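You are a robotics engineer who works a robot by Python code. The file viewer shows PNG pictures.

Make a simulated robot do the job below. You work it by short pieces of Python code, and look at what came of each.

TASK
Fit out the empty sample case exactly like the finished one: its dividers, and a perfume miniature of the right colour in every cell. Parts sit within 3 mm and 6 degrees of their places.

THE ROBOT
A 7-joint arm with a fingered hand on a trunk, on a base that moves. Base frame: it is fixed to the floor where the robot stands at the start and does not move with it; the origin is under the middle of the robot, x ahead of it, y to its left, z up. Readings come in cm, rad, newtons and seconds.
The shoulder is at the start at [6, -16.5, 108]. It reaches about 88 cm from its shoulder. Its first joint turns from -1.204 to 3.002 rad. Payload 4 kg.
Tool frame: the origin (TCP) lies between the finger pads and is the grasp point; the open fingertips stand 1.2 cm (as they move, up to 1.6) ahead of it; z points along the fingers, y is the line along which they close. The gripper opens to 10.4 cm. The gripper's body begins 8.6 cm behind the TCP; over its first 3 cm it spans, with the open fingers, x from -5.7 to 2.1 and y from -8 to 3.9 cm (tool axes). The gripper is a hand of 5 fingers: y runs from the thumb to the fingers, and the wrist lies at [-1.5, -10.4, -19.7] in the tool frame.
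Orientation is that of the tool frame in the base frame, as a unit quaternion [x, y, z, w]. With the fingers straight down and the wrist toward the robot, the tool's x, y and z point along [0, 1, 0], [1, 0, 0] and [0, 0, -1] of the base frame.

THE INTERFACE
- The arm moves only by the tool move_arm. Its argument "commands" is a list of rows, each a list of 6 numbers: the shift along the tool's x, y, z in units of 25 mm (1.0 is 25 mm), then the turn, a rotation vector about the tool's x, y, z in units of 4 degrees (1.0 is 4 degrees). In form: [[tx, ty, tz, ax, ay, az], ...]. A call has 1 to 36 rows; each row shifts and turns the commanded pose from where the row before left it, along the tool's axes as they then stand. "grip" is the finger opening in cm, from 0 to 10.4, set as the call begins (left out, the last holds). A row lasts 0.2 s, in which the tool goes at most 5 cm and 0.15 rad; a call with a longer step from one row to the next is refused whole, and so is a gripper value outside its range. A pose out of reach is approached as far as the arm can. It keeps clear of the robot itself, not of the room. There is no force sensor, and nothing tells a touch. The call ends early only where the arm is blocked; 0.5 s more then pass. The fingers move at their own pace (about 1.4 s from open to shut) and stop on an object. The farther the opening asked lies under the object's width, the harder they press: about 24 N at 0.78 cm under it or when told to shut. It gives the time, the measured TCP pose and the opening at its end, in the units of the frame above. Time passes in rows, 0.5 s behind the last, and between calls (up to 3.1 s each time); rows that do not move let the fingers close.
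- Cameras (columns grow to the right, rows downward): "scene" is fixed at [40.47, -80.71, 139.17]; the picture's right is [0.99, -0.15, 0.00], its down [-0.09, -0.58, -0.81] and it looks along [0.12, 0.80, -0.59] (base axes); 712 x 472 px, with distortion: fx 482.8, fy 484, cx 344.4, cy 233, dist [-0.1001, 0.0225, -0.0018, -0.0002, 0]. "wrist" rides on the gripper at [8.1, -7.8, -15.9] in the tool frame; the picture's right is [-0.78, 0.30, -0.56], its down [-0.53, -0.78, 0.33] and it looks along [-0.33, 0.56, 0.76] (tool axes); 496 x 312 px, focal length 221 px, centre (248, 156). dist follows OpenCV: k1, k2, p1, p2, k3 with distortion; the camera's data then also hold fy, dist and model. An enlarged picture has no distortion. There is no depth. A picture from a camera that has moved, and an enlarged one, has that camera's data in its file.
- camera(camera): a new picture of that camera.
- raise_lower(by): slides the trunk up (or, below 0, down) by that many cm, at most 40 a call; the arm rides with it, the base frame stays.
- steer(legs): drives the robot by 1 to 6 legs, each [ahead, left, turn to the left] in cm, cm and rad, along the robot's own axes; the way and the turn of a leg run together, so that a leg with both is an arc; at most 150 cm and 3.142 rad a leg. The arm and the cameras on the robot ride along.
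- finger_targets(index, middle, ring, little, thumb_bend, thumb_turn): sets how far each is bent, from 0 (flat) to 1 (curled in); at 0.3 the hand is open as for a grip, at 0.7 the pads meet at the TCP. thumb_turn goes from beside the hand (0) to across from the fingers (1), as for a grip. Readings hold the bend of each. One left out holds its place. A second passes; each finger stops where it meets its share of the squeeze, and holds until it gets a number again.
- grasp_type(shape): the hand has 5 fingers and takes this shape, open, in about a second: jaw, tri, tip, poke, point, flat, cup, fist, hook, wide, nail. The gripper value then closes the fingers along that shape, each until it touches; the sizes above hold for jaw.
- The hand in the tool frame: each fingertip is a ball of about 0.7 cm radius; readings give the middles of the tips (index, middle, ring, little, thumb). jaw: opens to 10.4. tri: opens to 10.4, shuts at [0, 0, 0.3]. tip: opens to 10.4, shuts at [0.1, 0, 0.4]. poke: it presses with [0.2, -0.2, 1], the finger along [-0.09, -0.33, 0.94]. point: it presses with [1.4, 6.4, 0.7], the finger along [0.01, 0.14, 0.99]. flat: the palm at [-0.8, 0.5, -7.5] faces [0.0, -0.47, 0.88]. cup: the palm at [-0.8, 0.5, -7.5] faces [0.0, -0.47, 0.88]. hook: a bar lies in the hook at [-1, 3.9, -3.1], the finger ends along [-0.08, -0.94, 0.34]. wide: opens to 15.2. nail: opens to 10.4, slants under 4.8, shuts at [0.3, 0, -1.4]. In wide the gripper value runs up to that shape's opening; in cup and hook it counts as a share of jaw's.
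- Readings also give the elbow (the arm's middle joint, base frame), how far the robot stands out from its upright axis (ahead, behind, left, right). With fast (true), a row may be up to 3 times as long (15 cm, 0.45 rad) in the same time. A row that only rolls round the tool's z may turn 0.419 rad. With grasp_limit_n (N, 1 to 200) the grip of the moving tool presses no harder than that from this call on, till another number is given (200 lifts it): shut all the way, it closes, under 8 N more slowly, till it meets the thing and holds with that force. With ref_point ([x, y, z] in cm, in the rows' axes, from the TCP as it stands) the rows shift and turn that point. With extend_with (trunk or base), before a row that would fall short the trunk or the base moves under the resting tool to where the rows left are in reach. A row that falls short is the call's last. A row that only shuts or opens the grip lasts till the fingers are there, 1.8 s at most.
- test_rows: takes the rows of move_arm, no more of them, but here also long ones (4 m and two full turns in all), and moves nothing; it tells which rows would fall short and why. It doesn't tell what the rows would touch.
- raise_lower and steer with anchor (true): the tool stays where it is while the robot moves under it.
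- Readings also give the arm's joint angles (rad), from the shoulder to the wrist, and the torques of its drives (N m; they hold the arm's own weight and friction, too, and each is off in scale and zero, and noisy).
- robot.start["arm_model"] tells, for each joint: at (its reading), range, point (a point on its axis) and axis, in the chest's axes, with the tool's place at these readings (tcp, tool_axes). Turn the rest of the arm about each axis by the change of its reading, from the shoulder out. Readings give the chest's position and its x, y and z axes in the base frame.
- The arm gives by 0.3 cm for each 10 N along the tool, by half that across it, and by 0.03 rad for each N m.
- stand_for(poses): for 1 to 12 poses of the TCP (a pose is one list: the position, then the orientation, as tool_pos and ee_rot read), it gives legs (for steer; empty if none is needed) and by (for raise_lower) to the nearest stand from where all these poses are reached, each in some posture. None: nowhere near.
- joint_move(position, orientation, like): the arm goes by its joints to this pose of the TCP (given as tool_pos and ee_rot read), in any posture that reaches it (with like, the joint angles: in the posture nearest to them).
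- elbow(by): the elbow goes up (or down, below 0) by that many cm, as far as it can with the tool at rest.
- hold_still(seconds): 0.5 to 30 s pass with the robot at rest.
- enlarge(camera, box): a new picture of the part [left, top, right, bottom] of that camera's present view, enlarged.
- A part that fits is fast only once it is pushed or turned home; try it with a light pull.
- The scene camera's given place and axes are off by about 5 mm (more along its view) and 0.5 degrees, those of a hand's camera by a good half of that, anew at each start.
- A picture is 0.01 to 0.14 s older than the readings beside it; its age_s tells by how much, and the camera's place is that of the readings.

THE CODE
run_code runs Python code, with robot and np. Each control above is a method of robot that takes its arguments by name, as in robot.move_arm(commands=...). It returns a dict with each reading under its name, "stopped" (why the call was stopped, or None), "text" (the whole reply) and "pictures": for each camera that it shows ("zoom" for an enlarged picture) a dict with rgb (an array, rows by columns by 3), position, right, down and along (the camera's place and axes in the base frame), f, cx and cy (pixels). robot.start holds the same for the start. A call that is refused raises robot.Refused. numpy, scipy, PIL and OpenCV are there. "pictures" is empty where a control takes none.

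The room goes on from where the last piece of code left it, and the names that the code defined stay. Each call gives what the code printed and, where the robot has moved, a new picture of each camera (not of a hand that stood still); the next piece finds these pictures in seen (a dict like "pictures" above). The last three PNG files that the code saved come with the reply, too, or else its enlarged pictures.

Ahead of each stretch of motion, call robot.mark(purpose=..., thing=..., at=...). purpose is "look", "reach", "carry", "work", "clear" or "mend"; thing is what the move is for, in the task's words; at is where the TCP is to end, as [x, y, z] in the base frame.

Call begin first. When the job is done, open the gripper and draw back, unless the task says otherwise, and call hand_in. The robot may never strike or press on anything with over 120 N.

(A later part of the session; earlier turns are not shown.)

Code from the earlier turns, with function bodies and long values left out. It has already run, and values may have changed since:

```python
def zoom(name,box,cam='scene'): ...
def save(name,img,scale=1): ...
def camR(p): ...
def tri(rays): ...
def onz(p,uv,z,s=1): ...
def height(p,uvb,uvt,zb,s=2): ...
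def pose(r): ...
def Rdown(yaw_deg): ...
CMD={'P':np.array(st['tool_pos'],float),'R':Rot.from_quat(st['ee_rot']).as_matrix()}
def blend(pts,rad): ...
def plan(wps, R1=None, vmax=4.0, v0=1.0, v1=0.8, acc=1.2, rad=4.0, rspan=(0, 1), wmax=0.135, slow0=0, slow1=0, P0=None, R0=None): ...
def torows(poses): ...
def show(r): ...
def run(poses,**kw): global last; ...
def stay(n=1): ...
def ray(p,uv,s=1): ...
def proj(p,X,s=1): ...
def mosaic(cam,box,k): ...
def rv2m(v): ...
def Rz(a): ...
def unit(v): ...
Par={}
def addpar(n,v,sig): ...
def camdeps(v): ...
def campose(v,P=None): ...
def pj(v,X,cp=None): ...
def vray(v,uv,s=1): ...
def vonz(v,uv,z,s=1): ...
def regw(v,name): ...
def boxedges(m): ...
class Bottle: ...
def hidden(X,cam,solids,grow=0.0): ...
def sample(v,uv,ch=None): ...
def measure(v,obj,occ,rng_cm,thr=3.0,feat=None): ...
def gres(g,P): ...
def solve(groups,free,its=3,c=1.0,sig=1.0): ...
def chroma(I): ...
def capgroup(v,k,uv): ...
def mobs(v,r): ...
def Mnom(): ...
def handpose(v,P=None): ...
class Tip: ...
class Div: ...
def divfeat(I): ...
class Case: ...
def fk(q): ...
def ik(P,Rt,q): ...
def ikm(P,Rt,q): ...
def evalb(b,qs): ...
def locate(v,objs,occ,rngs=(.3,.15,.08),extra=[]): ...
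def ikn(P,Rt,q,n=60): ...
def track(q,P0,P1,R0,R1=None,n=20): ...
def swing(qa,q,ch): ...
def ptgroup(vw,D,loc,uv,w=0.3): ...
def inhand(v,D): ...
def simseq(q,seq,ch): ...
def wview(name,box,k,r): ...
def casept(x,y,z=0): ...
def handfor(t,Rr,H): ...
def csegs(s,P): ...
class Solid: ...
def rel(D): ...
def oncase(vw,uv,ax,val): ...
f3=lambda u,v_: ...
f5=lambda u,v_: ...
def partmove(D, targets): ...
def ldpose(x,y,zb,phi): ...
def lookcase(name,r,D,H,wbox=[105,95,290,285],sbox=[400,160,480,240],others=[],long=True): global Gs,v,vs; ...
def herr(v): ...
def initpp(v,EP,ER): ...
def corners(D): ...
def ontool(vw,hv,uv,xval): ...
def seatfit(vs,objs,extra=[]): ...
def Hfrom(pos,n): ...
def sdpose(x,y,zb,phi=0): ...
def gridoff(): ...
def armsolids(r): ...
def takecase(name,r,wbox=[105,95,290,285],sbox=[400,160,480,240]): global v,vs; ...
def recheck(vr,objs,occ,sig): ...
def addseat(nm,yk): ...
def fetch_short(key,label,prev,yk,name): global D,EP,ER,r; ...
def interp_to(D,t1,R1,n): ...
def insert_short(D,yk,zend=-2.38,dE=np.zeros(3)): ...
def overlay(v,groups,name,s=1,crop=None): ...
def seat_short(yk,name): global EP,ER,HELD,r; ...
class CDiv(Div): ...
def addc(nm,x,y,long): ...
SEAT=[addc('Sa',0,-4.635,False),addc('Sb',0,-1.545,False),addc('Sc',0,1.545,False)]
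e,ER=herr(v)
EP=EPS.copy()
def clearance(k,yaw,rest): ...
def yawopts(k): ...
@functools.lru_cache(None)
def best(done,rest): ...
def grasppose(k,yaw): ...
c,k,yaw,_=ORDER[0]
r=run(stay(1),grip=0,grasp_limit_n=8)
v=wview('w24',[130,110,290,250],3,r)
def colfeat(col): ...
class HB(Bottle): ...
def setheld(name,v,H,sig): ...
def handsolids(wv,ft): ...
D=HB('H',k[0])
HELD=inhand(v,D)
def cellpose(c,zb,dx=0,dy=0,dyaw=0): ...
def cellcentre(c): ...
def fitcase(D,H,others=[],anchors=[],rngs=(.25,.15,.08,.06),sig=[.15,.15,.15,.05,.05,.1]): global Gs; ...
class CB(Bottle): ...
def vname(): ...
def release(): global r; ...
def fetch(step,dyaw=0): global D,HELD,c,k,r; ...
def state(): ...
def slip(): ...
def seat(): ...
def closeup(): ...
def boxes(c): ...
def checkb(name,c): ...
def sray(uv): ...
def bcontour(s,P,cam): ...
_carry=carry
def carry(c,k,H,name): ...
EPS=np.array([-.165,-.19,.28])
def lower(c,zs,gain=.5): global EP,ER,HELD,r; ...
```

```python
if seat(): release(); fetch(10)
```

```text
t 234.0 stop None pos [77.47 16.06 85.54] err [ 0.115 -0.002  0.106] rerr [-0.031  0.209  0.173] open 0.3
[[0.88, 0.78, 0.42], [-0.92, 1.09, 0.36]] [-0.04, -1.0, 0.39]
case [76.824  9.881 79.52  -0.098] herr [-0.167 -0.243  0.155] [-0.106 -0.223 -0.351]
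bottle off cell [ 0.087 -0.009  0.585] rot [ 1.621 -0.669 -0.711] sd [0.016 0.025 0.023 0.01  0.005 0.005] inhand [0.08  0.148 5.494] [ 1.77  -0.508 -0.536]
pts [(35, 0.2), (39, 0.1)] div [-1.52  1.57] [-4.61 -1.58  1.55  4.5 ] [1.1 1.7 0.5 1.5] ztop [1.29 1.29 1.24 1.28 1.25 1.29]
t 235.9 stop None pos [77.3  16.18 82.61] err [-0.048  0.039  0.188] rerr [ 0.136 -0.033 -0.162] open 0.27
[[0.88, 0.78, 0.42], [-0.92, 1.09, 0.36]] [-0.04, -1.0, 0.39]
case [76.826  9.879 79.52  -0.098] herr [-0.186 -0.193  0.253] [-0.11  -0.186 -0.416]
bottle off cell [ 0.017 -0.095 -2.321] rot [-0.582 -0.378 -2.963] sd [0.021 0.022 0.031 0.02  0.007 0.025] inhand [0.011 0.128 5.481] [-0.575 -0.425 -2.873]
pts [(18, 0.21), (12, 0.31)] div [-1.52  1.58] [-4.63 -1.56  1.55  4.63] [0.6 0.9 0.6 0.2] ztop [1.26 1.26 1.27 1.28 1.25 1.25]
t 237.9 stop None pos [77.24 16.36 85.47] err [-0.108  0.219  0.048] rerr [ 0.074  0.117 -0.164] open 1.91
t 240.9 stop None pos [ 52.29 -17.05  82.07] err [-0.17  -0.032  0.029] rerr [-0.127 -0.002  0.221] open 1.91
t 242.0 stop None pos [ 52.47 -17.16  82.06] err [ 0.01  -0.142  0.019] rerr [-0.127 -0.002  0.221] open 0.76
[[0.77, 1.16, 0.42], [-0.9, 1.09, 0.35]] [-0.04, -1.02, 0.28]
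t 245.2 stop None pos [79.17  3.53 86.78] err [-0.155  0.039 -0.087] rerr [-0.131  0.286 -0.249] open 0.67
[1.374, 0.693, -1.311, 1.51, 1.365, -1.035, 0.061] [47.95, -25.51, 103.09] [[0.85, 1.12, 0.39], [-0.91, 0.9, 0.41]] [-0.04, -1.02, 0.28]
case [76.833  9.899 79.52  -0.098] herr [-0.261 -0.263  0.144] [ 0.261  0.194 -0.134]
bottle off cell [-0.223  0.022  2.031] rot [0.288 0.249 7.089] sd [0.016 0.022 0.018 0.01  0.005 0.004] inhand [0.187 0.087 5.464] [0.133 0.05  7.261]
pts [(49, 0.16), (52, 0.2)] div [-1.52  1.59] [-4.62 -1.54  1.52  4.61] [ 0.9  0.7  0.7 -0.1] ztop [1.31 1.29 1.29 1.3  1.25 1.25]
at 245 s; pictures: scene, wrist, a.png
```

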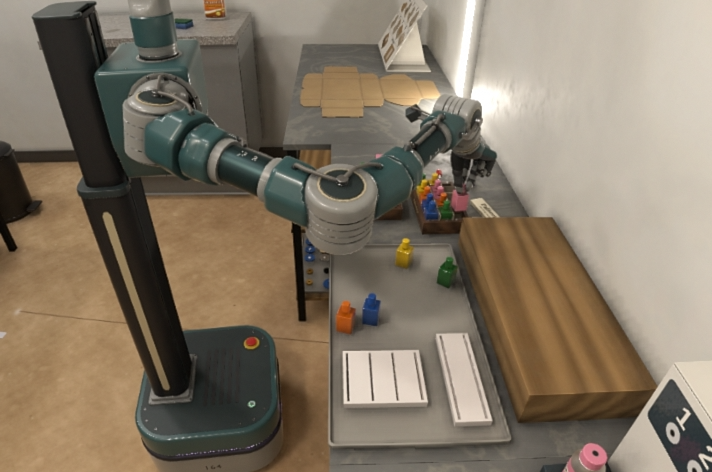

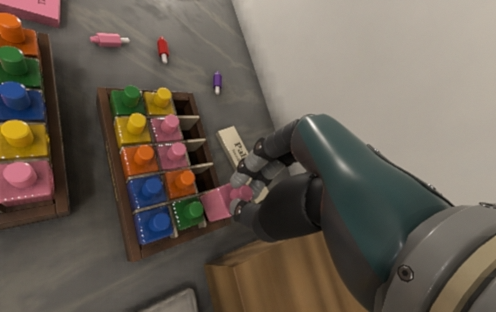

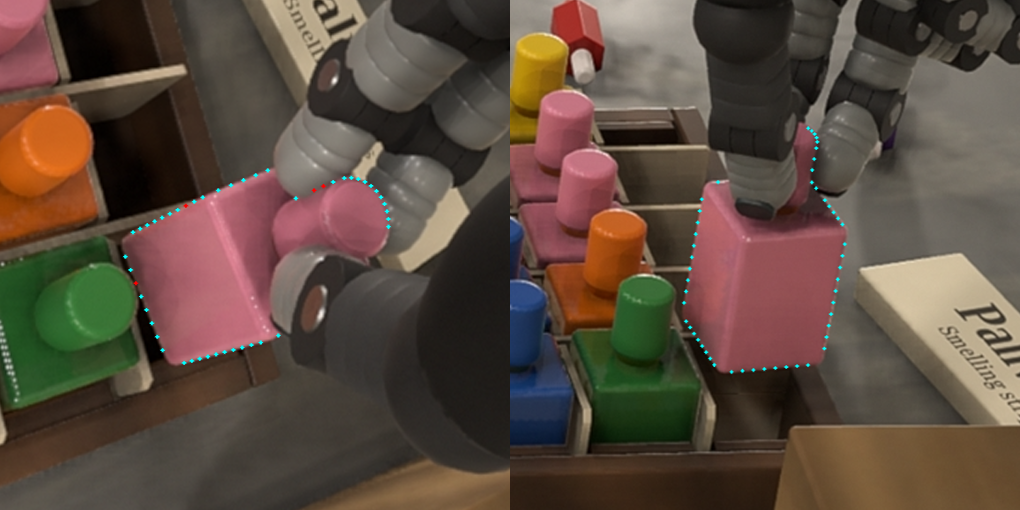

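```python
def cellcentre(c):
    i,j=c; x0=(i-1)*3.09;y0=(j-2)*3.09
    xs=[-4.635]+[Par[n][0]-y0*Par[n][3] for n in('La','Lb')]+[4.635]
    ys=[-7.725]+[Par[o.name][1]+x0*(Par[o.name][3]-np.pi/2) for o in SEAT]+[7.725]
    return 0.7*((xs[i]+xs[i+1])/2-x0),0.7*((ys[j]+ys[j+1])/2-y0)+[.01,0,0,0,-.01][j]
print(cellcentre(c))
if seat(): release(); fetch(11)
```

```text
(np.float64(0.017085272361080414), np.float64(0.03330624159742376))
t 246.9 stop None pos [79.51  3.46 85.41] err [0.013 0.018 0.004] rerr [ 0.113 -0.048 -0.031] open 0.61
[[0.85, 1.12, 0.39], [-0.8, 0.93, 0.43]] [-0.05, -1.13, 0.34]
case [76.828  9.899 79.52  -0.098] herr [-0.135 -0.251  0.081] [0.29  0.042 0.031]
bottle off cell [ 0.152 -0.08   0.521] rot [-0.388 -0.742 -1.316] sd [0.017 0.021 0.019 0.01  0.004 0.005] inhand [0.132 0.051 5.447] [-0.408 -0.624 -1.455]
pts [(42, 0.13), (45, 0.39)] div [-1.51  1.6 ] [-4.62 -1.54  1.49  4.61] [ 0.6  0.4  0.5 -0.8] ztop [1.32 1.31 1.26 1.28 1.27 1.28]
t 248.8 stop None pos [79.45  3.44 82.59] err [-0.001 -0.051  0.175] rerr [-0.196 -0.189 -0.064] open 0.65
[[0.85, 1.12, 0.39], [-0.8, 0.98, 0.32]] [-0.05, -1.13, 0.34]
case [76.83   9.906 79.52  -0.097] herr [-0.166 -0.264  0.189] [0.204 0.136 0.047]
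bottle off cell [ 0.048  0.026 -2.294] rot [ 0.679 -0.829  0.801] sd [0.018 0.02  0.025 0.023 0.011 0.009] inhand [0.133 0.138 5.381] [ 0.772 -0.909  0.823]
pts [(23, 0.19), (19, 0.12)] div [-1.51  1.56] [-4.62 -1.55  1.5   4.63] [ 0.7  0.5  0.6 -1.1] ztop [1.32 1.3  1.26 1.3  1.23 1.28]
t 250.9 stop None pos [79.42  3.49 85.43] err [-0.031 -0.001  0.015] rerr [-0.247 -0.035 -0.064] open 1.94
t 253.0 stop None pos [63.92 -7.62 82.06] err [-0.149  0.147  0.019] rerr [-0.019  0.137  0.1  ] open 1.94
t 254.1 stop None pos [63.91 -7.6  82.1 ] err [-0.159  0.167  0.059] rerr [-0.019  0.137  0.262] open 0.35
[[0.82, 0.94, 0.38], [-0.88, 1.1, 0.51]] [-0.07, -1.01, 0.4]
t 256.7 stop None pos [79.56  6.57 86.94] err [-0.074 -0.025  0.073] rerr [-0.226  0.075 -0.049] open 0.45
[1.365, 0.621, -1.3, 1.489, 1.314, -1.045, 0.105] [49.44, -23.63, 103.19] [[0.82, 0.94, 0.38], [-0.82, 1.1, 0.39]] [0.11, -0.97, 0.3]
case [76.843  9.901 79.52  -0.099] herr [-0.259 -0.316  0.287] [ 0.233  0.111 -0.045]
bottle off cell [-0.166  0.01   2.095] rot [ 1.08   1.658 -5.304] sd [0.017 0.029 0.023 0.007 0.004 0.003] inhand [0.161 0.125 5.542] [ 0.965  1.529 -5.33 ]
pts [(44, 0.21), (47, 0.24)] div [-1.52  1.56] [-4.63 -1.5   1.54  4.6 ] [0.3 0.6 0.7 0.5] ztop [1.38 1.29 1.28 1.25 1.25 1.25]
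at 257 s; pictures: scene, wrist, a.png
```

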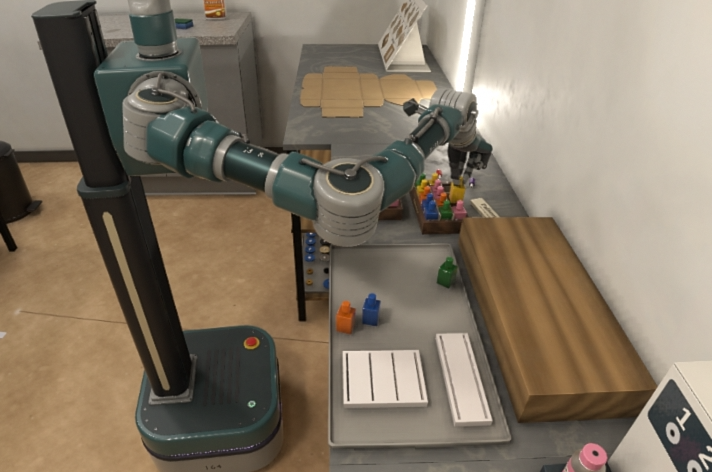

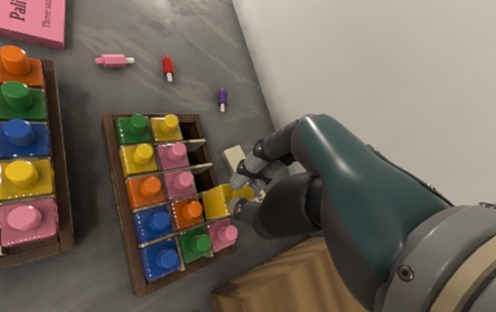

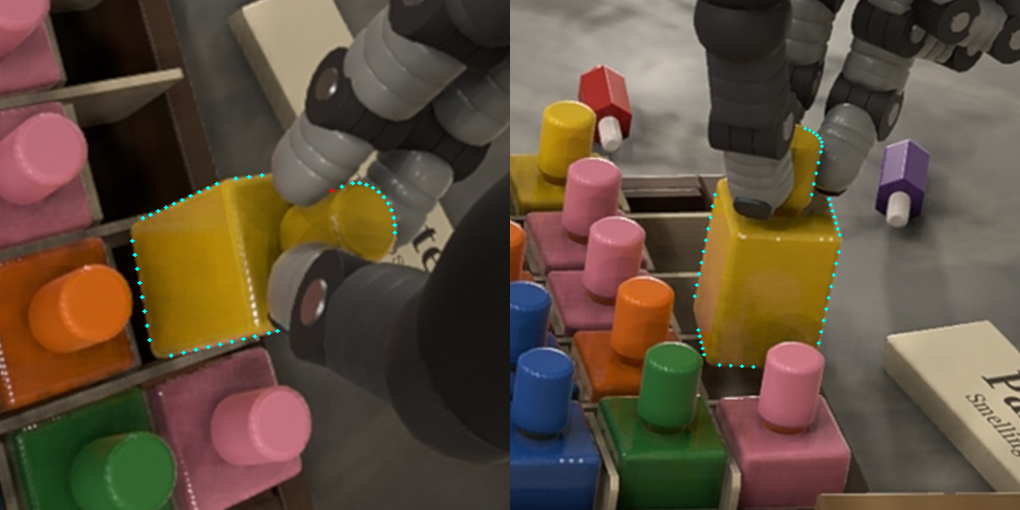

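```python
EPS=np.array([-.17,-.24,.24])
if seat(): release(); fetch(12)
```

```text
t 258.1 stop None pos [79.56  6.77 85.56] err [-0.048  0.082  0.109] rerr [-0.158  0.201 -0.075] open 0.35
[[0.9, 0.85, 0.41], [-0.89, 1.09, 0.47]] [0.03, -1.0, 0.33]
case [76.849  9.902 79.519 -0.1  ] herr [-0.174 -0.292  0.271] [ 0.43   0.323 -0.026]
bottle off cell [0.175 0.08  0.718] rot [ 0.866 -1.894 -0.586] sd [0.019 0.028 0.03  0.009 0.004 0.005] inhand [0.031 0.249 5.493] [ 0.678 -2.108 -0.672]
pts [(34, 0.21), (36, 0.22)] div [-1.52  1.56] [-4.62 -1.53  1.58  4.58] [ 0.7  0.9 -0.3  1.1] ztop [1.32 1.29 1.26 1.27 1.25 1.25]
CHECK entry (np.float64(0.18661223542946415), np.float64(2.3137545741384806))
at 258 s; pictures: scene, wrist, a.png
```

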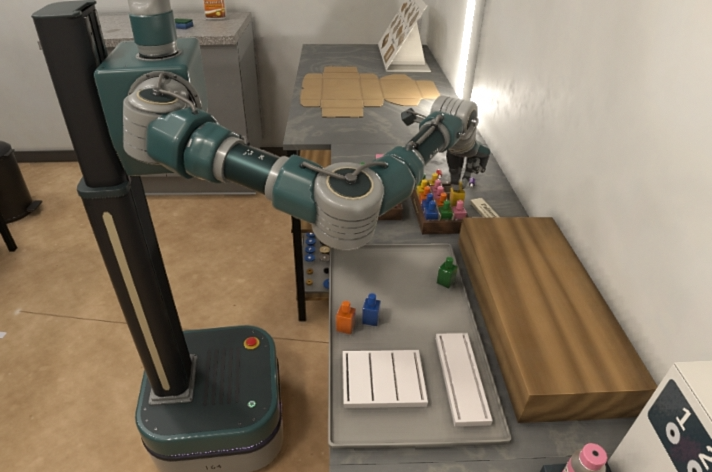

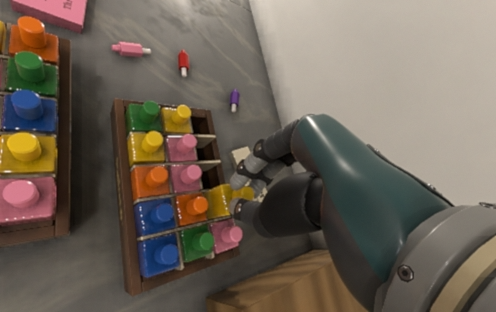

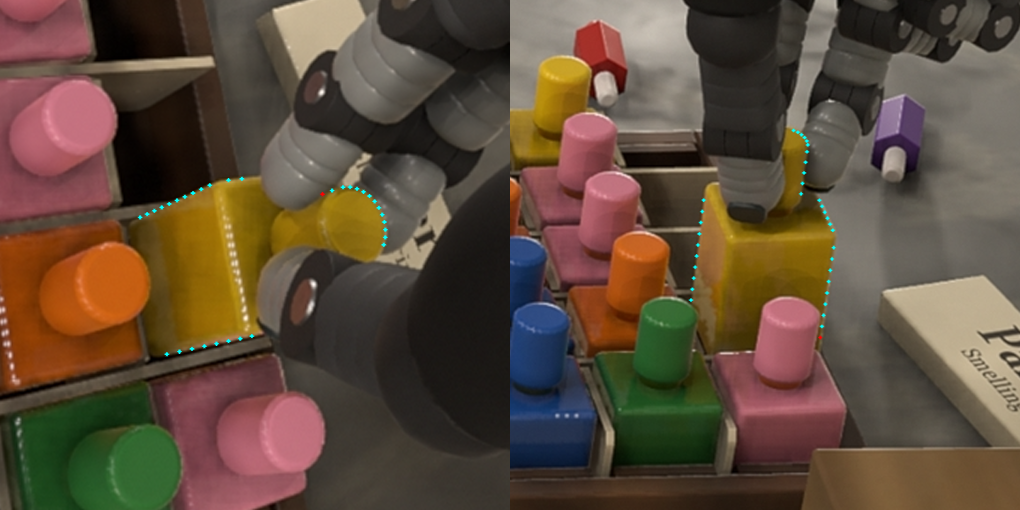

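```python
lower(c,[.55,.4]); checkb(vname(),c)
```

```text
t 258.9 stop None pos [79.61  6.71 85.26] err [0.    0.011 0.107] rerr [0.114 0.105 0.189] open 0.35
[[0.9, 0.85, 0.41], [-0.89, 1.09, 0.47]] [0.03, -1.0, 0.33]
case [76.858  9.898 79.519 -0.102] herr [-0.124 -0.267  0.252] [0.725 0.392 0.061]
bottle off cell [0.034 0.076 0.38 ] rot [ 0.302  0.054 -0.094] sd [0.019 0.027 0.03  0.01  0.004 0.006] inhand [0.024 0.253 5.504] [ 0.011 -0.042 -0.293]
pts [(33, 0.22), (29, 0.17)] div [-1.52  1.56] [-4.63 -1.53  1.6   4.59] [ 0.7  1.  -0.9  0.9] ztop [1.33 1.28 1.26 1.27 1.27 1.25]
at 259 s; pictures: scene, wrist, a.png
```

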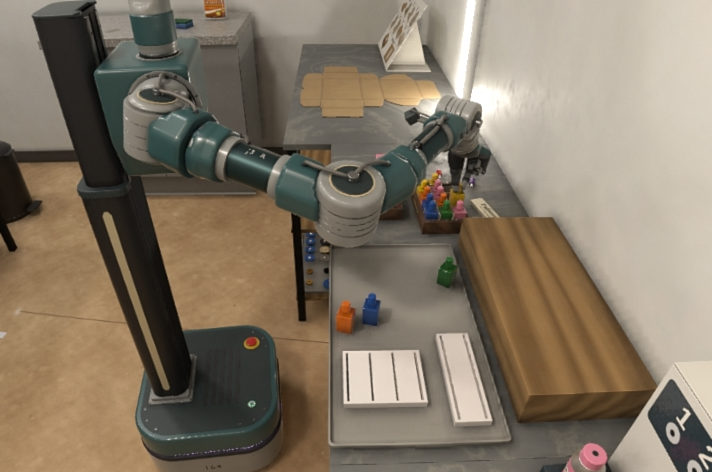

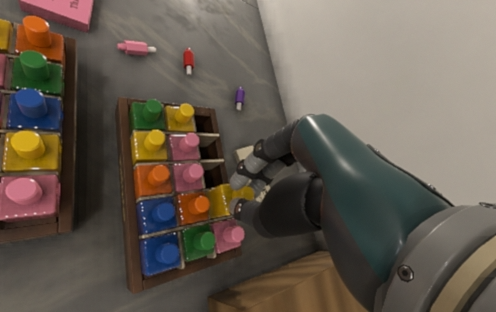

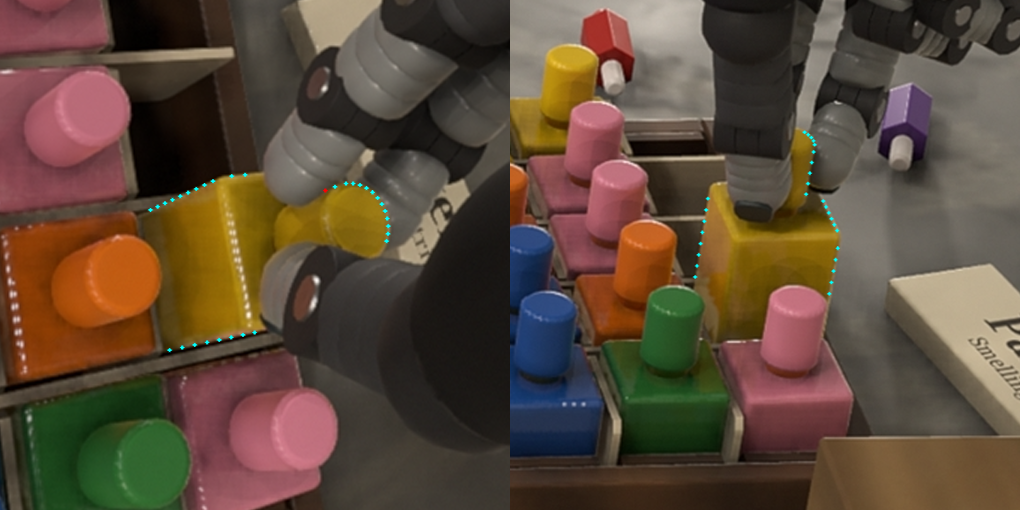

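```python
def finish():
    lower(c,[0.0,-.45,-1.0,-1.6,-2.05,-2.32]); checkb(vname(),c)
    t,rv=state()
    if r['stopped'] or t[2]>-2.12 or np.abs(rv).max()>3.5: print('CHECK seat'); return False
    return True
if finish(): release(); fetch(12)
```

```text
t 260.4 stop None pos [79.63  6.66 82.63] err [ 0.032 -0.021  0.208] rerr [ 0.044 -0.22  -0.009] open 0.37
[[0.9, 0.85, 0.41], [-0.89, 1.09, 0.47]] [0.03, -1.0, 0.33]
case [76.838  9.908 79.519 -0.099] herr [-0.177 -0.283  0.247] [0.659 0.298 0.214]
bottle off cell [-0.003 -0.058 -2.288] rot [-0.032 -0.585  0.044] sd [0.022 0.029 0.037 0.056 0.022 0.023] inhand [-0.002  0.216  5.436] [ 0.022 -0.482  0.053]
pts [(16, 0.15), (9, 0.19)] div [-1.51  1.55] [-4.67 -1.55  1.59  4.58] [ 0.4  0.9 -0.8  0.9] ztop [1.32 1.26 1.22 1.28 1.26 1.25]
t 262.5 stop None pos [79.55  6.61 85.44] err [-0.048 -0.071  0.018] rerr [-0.063 -0.18  -0.011] open 1.93
t 265.4 stop None pos [ 54.21 -22.35  82.11] err [-0.263 -0.002  0.069] rerr [-0.113  0.024 -0.08 ] open 1.93
t 266.5 stop None pos [ 54.21 -22.37  82.13] err [-0.263 -0.022  0.089] rerr [-0.113  0.024 -0.08 ] open 0.67
[[0.91, 1.18, 0.39], [-0.93, 0.99, 0.38]] [-0.06, -0.97, 0.3]
t 270.1 stop None pos [79.81  9.66 86.74] err [-0.135 -0.056 -0.167] rerr [-0.119  0.03  -0.178] open 0.64
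[1.351, 0.543, -1.274, 1.463, 1.253, -1.072, 0.157] [50.53, -21.36, 102.07] [[0.97, 1.08, 0.41], [-0.95, 0.84, 0.4]] [-0.06, -0.97, 0.3]
case [76.821  9.886 79.519 -0.097] herr [-0.295 -0.313  0.177] [ 0.127  0.116 -0.179]
bottle off cell [-0.058  0.147  1.897] rot [ 0.878 -0.069  3.247] sd [0.02  0.028 0.023 0.011 0.005 0.004] inhand [0.136 0.273 5.673] [ 0.859 -0.184  3.623]
pts [(48, 0.3), (42, 0.33)] div [-1.53  1.55] [-4.64 -1.54  1.56  4.56] [0.1 0.4 1.1 1.3] ztop [1.31 1.22 1.26 1.27 1.27 1.27]
at 270 s; pictures: scene, wrist, a.png
```

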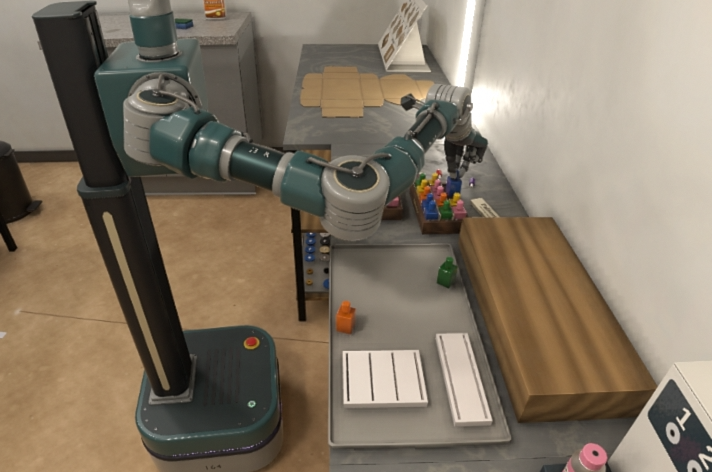

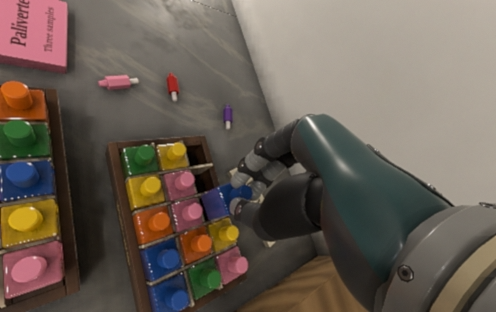

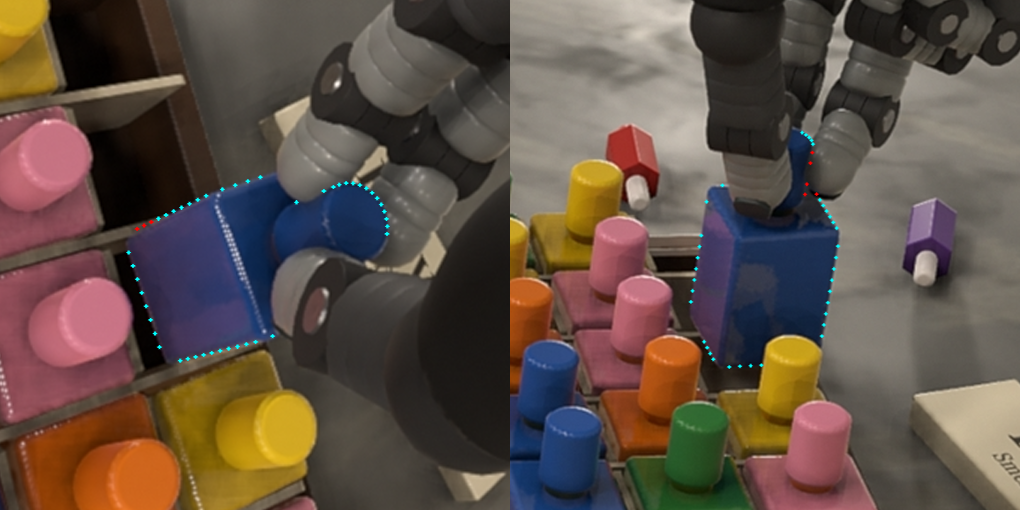

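```python
def seat():
    t,rv=state()
    zs=[z for z in [1.85,1.55,1.25,.95,.65] if z<t[2]-.1]
    lower(c,([t[2]-.1] if np.hypot(t[0],t[1])>.25 or abs(rv[2])>4 or zs[0]<1.7 else [])+zs); checkb(vname(),c)
    t,rv=state(); s=slip()
    if r['stopped'] or abs(t[2]-.65)>.22 or np.abs(t[:2]).max()>.16 or np.abs(rv).max()>3.2 or s[0]>.25: print('CHECK entry',s); return False
    lower(c,[.3,-.05,-.5,-1.05,-1.6,-2.05,-2.32]); checkb(vname(),c)
    t,rv=state()
    if r['stopped'] or t[2]>-2.12 or np.abs(rv).max()>3.5: print('CHECK seat'); return False
    return True
if seat(): release(); fetch(13)
```

```text
t 271.5 stop None pos [79.84  9.8  85.59] err [-0.105  0.16  -0.032] rerr [0.097 0.315 0.14 ] open 0.52
[[0.97, 1.08, 0.41], [-1.03, 0.96, 0.44]] [-0.14, -0.98, 0.29]
case [76.824  9.883 79.519 -0.098] herr [-0.262 -0.16   0.232] [0.018 0.216 0.047]
bottle off cell [-0.014  0.075  0.624] rot [-0.506 -0.024  3.716] sd [0.022 0.026 0.027 0.014 0.005 0.008] inhand [0.085 0.252 5.711] [-0.385 -0.125  3.391]
pts [(39, 0.43), (30, 0.36)] div [-1.53  1.54] [-4.64 -1.53  1.58  4.57] [0.1 0.  1.2 1.3] ztop [1.31 1.15 1.26 1.26 1.27 1.28]
CHECK entry (np.float64(0.06683376849589752), np.float64(3.4146591419844374))
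at 272 s; pictures: scene, wrist, a.png
```

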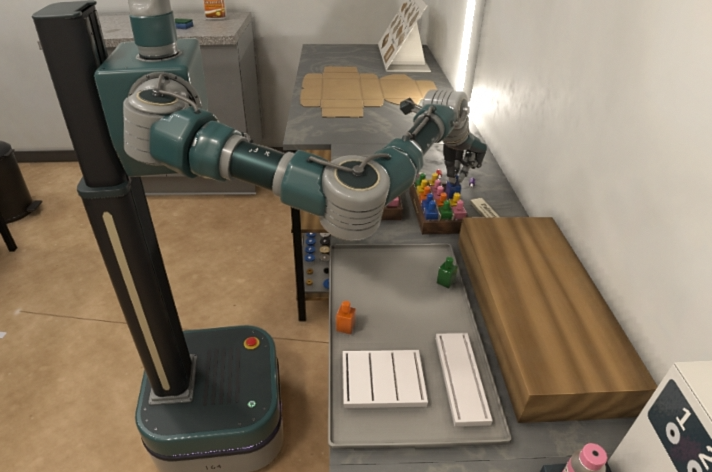

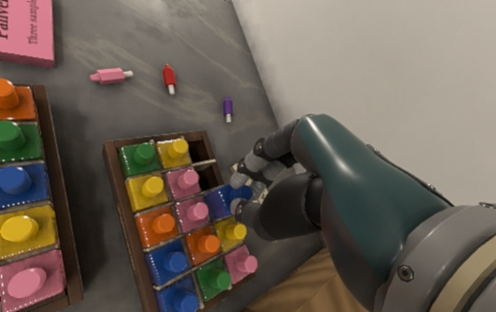

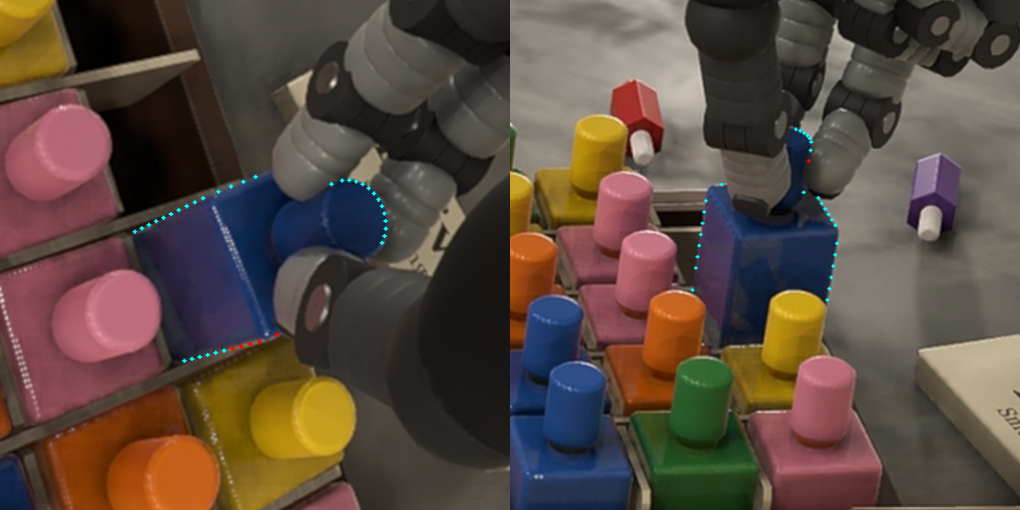

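```python
lower(c,[.5,.25,-.1,-.5]); checkb(vname(),c); t,rv=state()
if abs(t[2]+.5)<.2 and np.abs(rv).max()<3.5:
    lower(c,[-1.05,-1.6,-2.05,-2.32]); checkb(vname(),c); t,rv=state()
    if not r['stopped'] and t[2]<-2.12 and np.abs(rv).max()<4: release(); fetch(13)
```

```text
t 272.8 stop None pos [79.96  9.79 84.48] err [0.057 0.201 0.017] rerr [-0.018 -0.233  0.016] open 0.52
[[0.97, 1.08, 0.41], [-1.03, 0.96, 0.44]] [-0.14, -0.98, 0.29]
case [76.818  9.886 79.519 -0.096] herr [-0.167 -0.253  0.186] [-0.087  0.181 -0.029]
bottle off cell [ 0.054 -0.026 -0.532] rot [ 0.106 -0.15  -0.69 ] sd [0.021 0.024 0.028 0.016 0.007 0.009] inhand [0.114 0.248 5.663] [ 0.222 -0.105 -0.5  ]
pts [(33, 0.32), (24, 0.41)] div [-1.53  1.55] [-4.65 -1.56  1.56  4.56] [ 0.2 -0.3  0.8  1.4] ztop [1.33 1.23 1.27 1.21 1.28 1.27]
t 273.9 stop None pos [79.95  9.64 82.69] err [0.079 0.01  0.078] rerr [ 0.23   0.17  -0.161] open 0.44
[[0.97, 1.08, 0.41], [-0.89, 0.93, 0.42]] [-0.01, -1.02, 0.27]
case [76.82   9.883 79.519 -0.097] herr [-0.148 -0.17   0.358] [-0.115  0.344 -0.091]
bottle off cell [-0.031  0.106 -2.259] rot [-0.257  0.056  1.876] sd [0.028 0.023 0.032 0.036 0.015 0.025] inhand [0.141 0.24  5.71 ] [-0.218 -0.105  1.884]
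pts [(22, 0.4), (11, 1.03)] div [-1.52  1.54] [-4.64 -1.54  1.59  4.57] [ 0.3 -0.3  1.3  1.3] ztop [1.33 1.24 1.26 1.27 1.25 1.27]
t 275.9 stop None pos [79.94  9.65 85.56] err [ 0.069  0.02  -0.052] rerr [ 0.23   0.17  -0.161] open 1.9
t 278.7 stop None pos [ 70.94 -14.69  81.87] err [-0.05   0.004 -0.171] rerr [-0.029  0.36  -0.01 ] open 1.9
t 280.2 stop None pos [ 70.94 -14.73  81.89] err [-0.05  -0.036 -0.151] rerr [-0.029  0.36  -0.01 ] open 0.35
[[0.85, 0.78, 0.37], [-0.92, 1.01, 0.42]] [0.02, -1.13, 0.29]
t 283.3 stop None pos [80.32 12.84 86.95] err [0.094 0.068 0.043] rerr [-0.275 -0.03   0.224] open 0.39
[1.384, 0.469, -1.328, 1.408, 1.251, -1.045, 0.187] [51.95, -19.26, 102.79] [[0.85, 0.78, 0.37], [-0.92, 1.01, 0.42]] [0.02, -1.13, 0.29]
case [76.823  9.888 79.52  -0.097] herr [-0.08  -0.257  0.078] [ 0.122 -0.001  0.003]
bottle off cell [ 0.177 -0.199  1.988] rot [-1.504 -0.514  0.204] sd [0.019 0.028 0.022 0.011 0.006 0.004] inhand [-0.161  0.001  5.479] [-1.526 -0.516  0.265]
pts [(45, 0.29), (42, 0.33)] div [-1.48  1.54] [-4.63 -1.53  1.53  4.56] [ 0.2 -0.5  0.7  1.7] ztop [1.38 1.24 1.23 1.25 1.25 1.27]
at 283 s; pictures: scene, wrist, a.png
```

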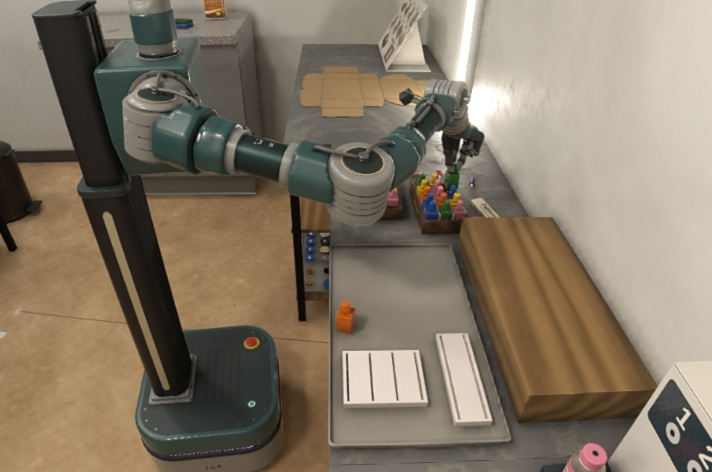

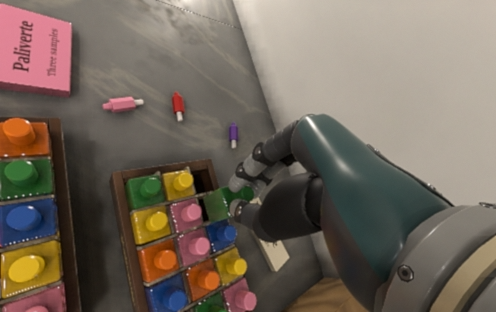

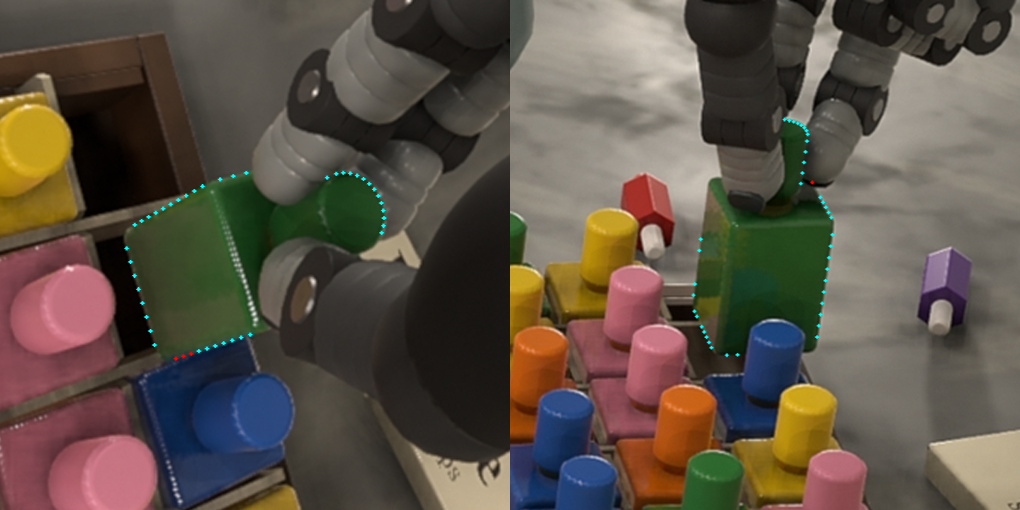

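```python
if seat(): release(); fetch(14)
```

```text
t 284.9 stop None pos [80.21 13.05 85.48] err [0.057 0.202 0.001] rerr [-0.248  0.042 -0.067] open 0.39
[[0.85, 0.78, 0.37], [-0.92, 1.01, 0.42]] [0.02, -1.13, 0.29]
case [76.822  9.891 79.52  -0.096] herr [-0.149 -0.217  0.136] [ 0.102  0.195 -0.059]
bottle off cell [-0.023 -0.002  0.646] rot [-0.398 -0.136 -0.392] sd [0.02  0.027 0.028 0.013 0.006 0.007] inhand [-0.197 -0.017  5.448] [-0.358 -0.33  -0.292]
pts [(42, 0.5), (29, 0.3)] div [-1.53  1.54] [-4.63 -1.54  1.53  4.58] [ 0.2 -0.4  0.9  1.9] ztop [1.33 1.28 1.23 1.26 1.26 1.22]
t 286.5 stop None pos [80.25 12.74 82.54] err [ 0.052 -0.11   0.118] rerr [ 0.166 -0.179  0.055] open 0.39
[[0.85, 0.78, 0.37], [-0.92, 1.01, 0.42]] [-0.13, -1.1, 0.3]
case [76.82   9.892 79.52  -0.096] herr [-0.1   -0.304  0.27 ] [ 0.063  0.024 -0.176]
bottle off cell [ 0.073 -0.029 -2.298] rot [ 0.059  0.131 -0.731] sd [0.026 0.026 0.031 0.043 0.02  0.021] inhand [-0.181 -0.015  5.47 ] [ 0.078  0.306 -0.58 ]
pts [(19, 0.15), (13, 0.17)] div [-1.5   1.54] [-4.62 -1.53  1.52  4.61] [ 0.2 -0.6  0.1  1.7] ztop [1.35 1.24 1.21 1.25 1.27 1.23]
t 288.6 stop None pos [80.17 12.88 85.39] err [-0.028  0.03  -0.032] rerr [-0.1    0.064  0.013] open 1.97
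t 292.0 stop None pos [ 49.73 -23.47  82.05] err [-0.071  0.023  0.009] rerr [-0.267  0.005 -0.139] open 1.97
t 293.8 stop None pos [ 49.82 -23.37  81.9 ] err [ 0.019  0.123 -0.141] rerr [-0.267  0.005 -0.298] open 0.55
[[0.95, 0.84, 0.34], [-0.77, 0.9, 0.35]] [0.01, -1.25, 0.33]
t 298.6 stop None pos [80.57 15.89 86.61] err [ 0.052  0.029 -0.297] rerr [ 0.088 -0.063 -0.116] open 0.29
[1.351, 0.386, -1.267, 1.367, 1.183, -1.087, 0.209] [52.79, -16.19, 101.56] [[0.95, 0.84, 0.34], [-0.8, 0.93, 0.48]] [0.0, -1.08, 0.28]
case [76.826  9.883 79.52  -0.097] herr [-0.103 -0.257 -0.064] [ 0.155 -0.05  -0.244]
bottle off cell [-0.066 -0.004  1.839] rot [ 0.215  0.571 -0.786] sd [0.016 0.027 0.021 0.009 0.005 0.004] inhand [ 0.115 -0.012  5.485] [ 0.154  0.616 -0.568]
pts [(46, 0.13), (49, 0.18)] div [-1.52  1.54] [-4.64 -1.54  1.56  4.54] [0.1 0.6 0.1 2.8] ztop [1.38 1.24 1.24 1.26 1.26 1.29]
at 299 s; pictures: scene, wrist, a.png
```

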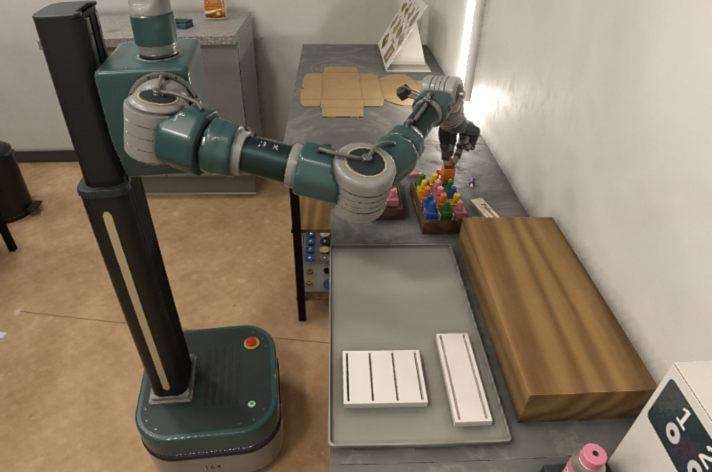

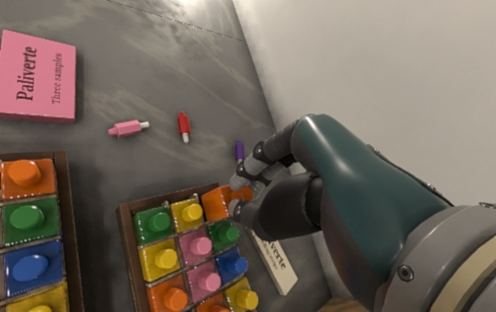

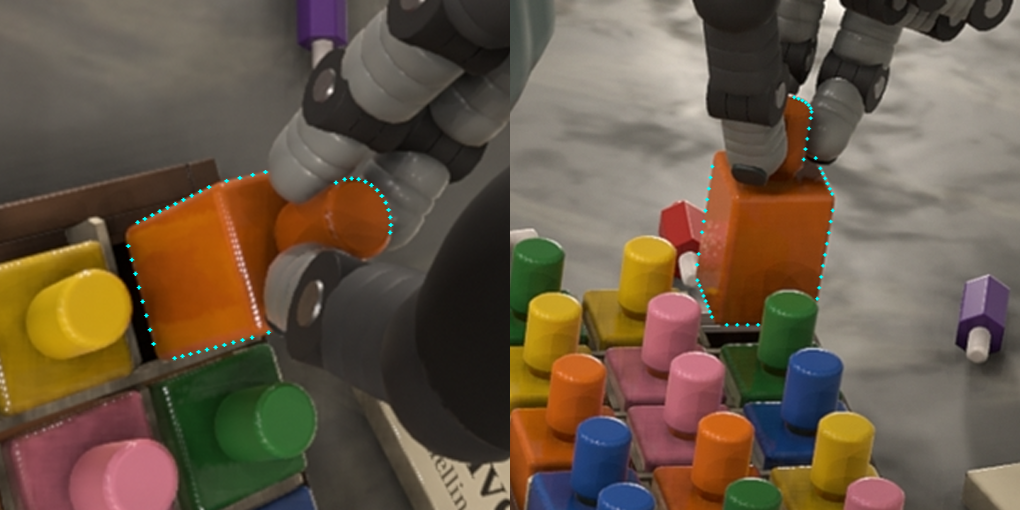

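```python
print(k,c)
ok=seat()
print(ok)
if ok: release()
```

```text
O1 (2, 4)
t 299.9 stop None pos [80.7  15.83 85.5 ] err [ 0.132 -0.058 -0.036] rerr [-0.182 -0.162 -0.036] open 0.29
[[0.95, 0.84, 0.34], [-0.8, 0.93, 0.48]] [0.0, -1.08, 0.28]
case [76.827  9.887 79.52  -0.097] herr [-0.107 -0.304  0.103] [ 0.159 -0.055 -0.373]
bottle off cell [ 0.032 -0.027  0.688] rot [ 0.227 -0.378 -0.044] sd [0.018 0.026 0.029 0.013 0.006 0.006] inhand [0.125 0.001 5.431] [ 0.225 -0.372  0.064]
pts [(38, 0.17), (31, 0.28)] div [-1.51  1.54] [-4.64 -1.54  1.57  4.52] [ 0.1  0.1 -0.1  2.7] ztop [1.38 1.21 1.25 1.26 1.24 1.27]
t 301.8 stop None pos [80.57 16.02 82.5 ] err [-0.038  0.117  0.086] rerr [ 0.234 -0.034 -0.077] open 0.23
[[0.95, 0.84, 0.34], [-0.8, 0.93, 0.48]] [0.0, -1.08, 0.28]
case [76.826  9.884 79.52  -0.098] herr [-0.119 -0.204  0.183] [ 0.164 -0.049 -0.355]
bottle off cell [ 0.007  0.119 -2.33 ] rot [ 0.606 -0.036 -1.295] sd [0.021 0.024 0.032 0.046 0.02  0.025] inhand [0.157 0.034 5.407] [ 0.599 -0.044 -1.334]
pts [(21, 0.14), (10, 0.1)] div [-1.53  1.55] [-4.64 -1.55  1.59  4.58] [0.1 0.1 0.1 2. ] ztop [1.32 1.23 1.25 1.25 1.25 1.27]
True
t 304.0 stop None pos [80.83 16.   85.47] err [0.222 0.097 0.056] rerr [ 0.129  0.011 -0.079] open 2.1
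at 304 s; pictures: scene, wrist, a.png
```

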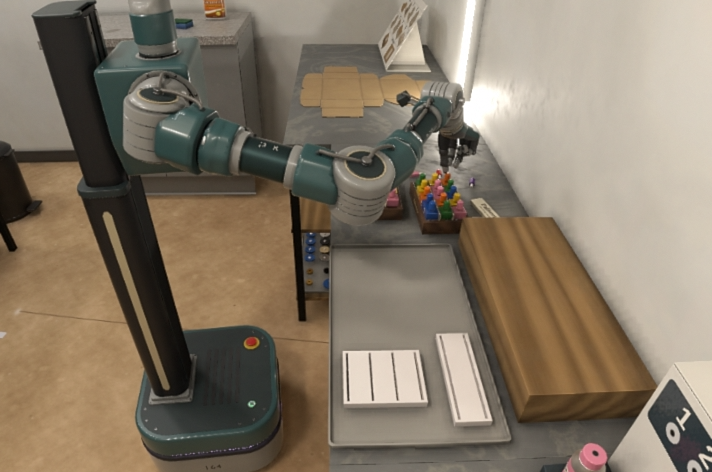

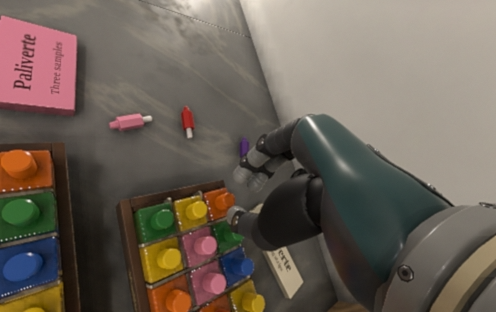

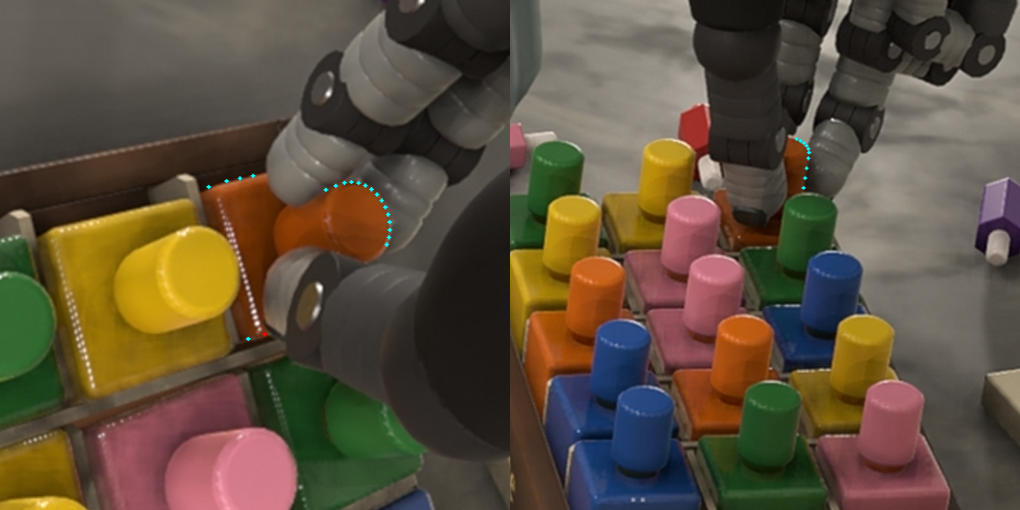

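```python
z=robot.enlarge(camera='wrist',box=[0,120,300,312])
z2=robot.enlarge(camera='scene',box=[370,150,490,240])
print(z['text'][:1500])
```

```text
1.62 times; it has an f, cx and cy of its own
at 304 s; pictures: 612_zoom.png, 613_zoom.png
```

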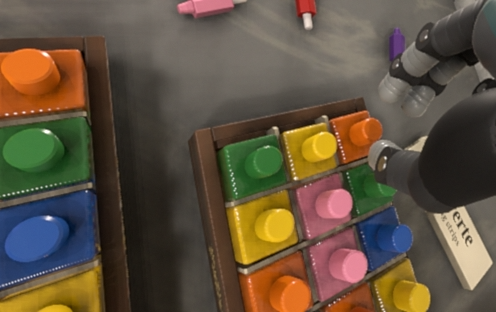

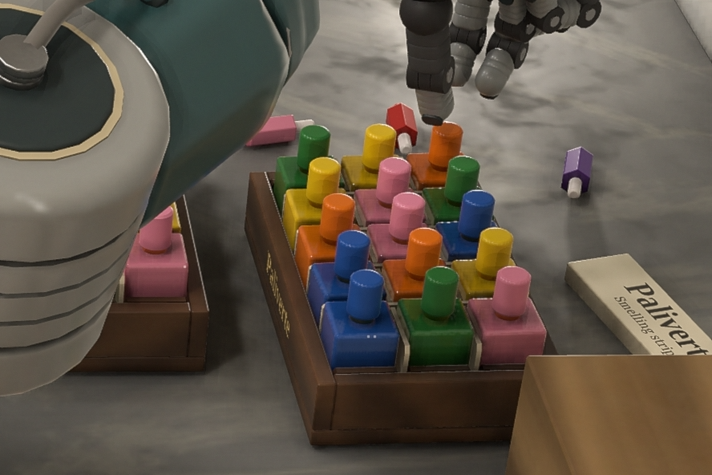

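```python
print(last['elbow'], last['chest position'])
P0=CMD['P'].copy()
goal=np.array([66.,6.,98.])
poses=plan([P0+[-1,-.6,6.5],goal],Rdown(43),vmax=3.5,v0=1.5,v1=1.0,rad=4.0)
print(len(poses)); print(np.array([p for p,_ in poses]).round(1))
print(robot.test_rows(commands=torows(poses))['text'])
```

```text
[52.75, -16.38, 100.99] [15.42, 10.87, 108.27]
8
[[80.3 15.7 87.5]
 [79.5 15.2 90.5]
 [77.4 13.8 92.8]
 [74.7 12.  94.1]
 [72.  10.1 95.3]
 [69.4  8.3 96.5]
 [67.2  6.8 97.5]
 [66.   6.  98. ]]
every row is in reach
fingertips at the last pose, as now bent (base frame): [[66.7, 7.9, 97.6], [67.9, 6.7, 97.6], [67.2, 3.7, 103.6], [68.0, 2.8, 104.1], [64.7, 4.8, 97.7]]
at 304 s; pictures: scene, wrist
```

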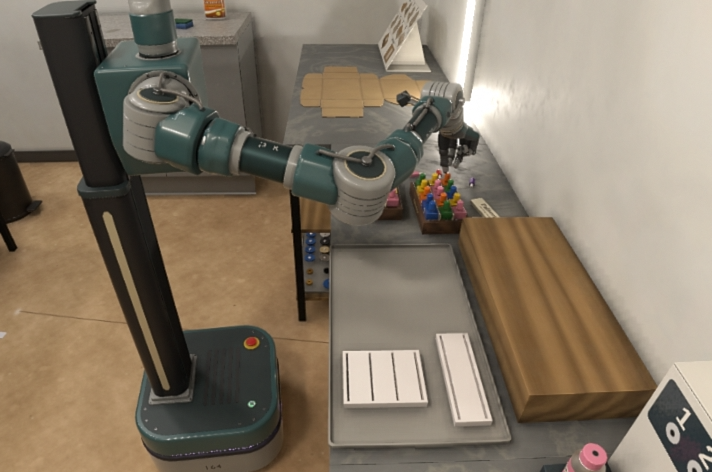

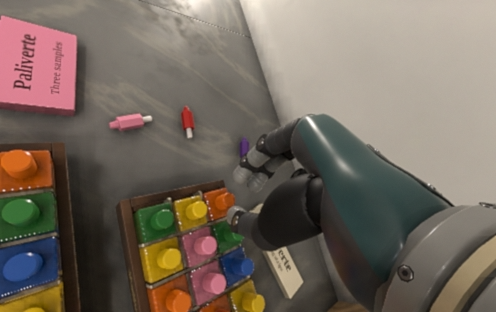

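```python
robot.mark(purpose='clear',thing='sample case',at=goal.tolist())
r=run(poses,grip=7.0)
print(r['elbow'])
z=robot.enlarge(camera='scene',box=[355,150,490,240])
```

```text
t 306.2 stop None pos [66.02  5.99 98.03] err [ 0.02 -0.01  0.03] rerr [ 0.    -0.    -0.029] open 6.72
[45.61, -28.88, 106.29]
at 306 s; pictures: scene, wrist, 617_zoom.png
```

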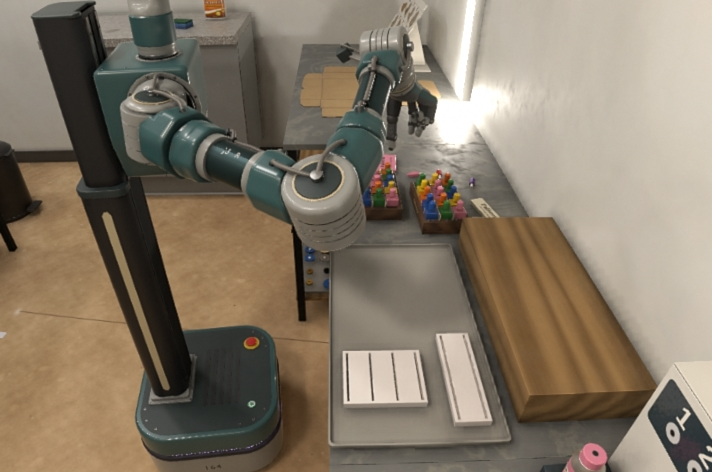

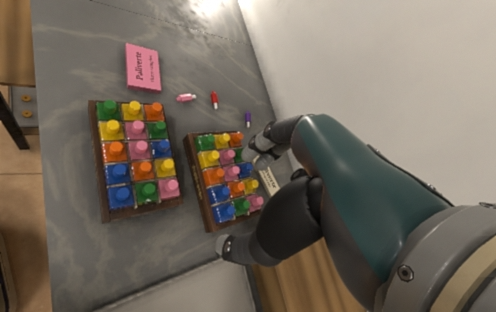

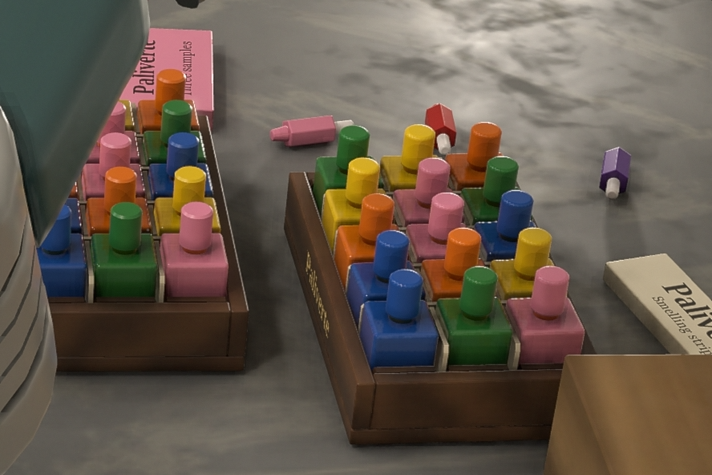

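```python
z1=robot.enlarge(camera='wrist',box=[70,85,290,240])
z2=robot.enlarge(camera='wrist',box=[170,122,290,238])
z3=robot.enlarge(camera='scene',box=[400,160,480,238])
```

```text
at 306 s; pictures: 619_zoom.png, 620_zoom.png, 621_zoom.png
```

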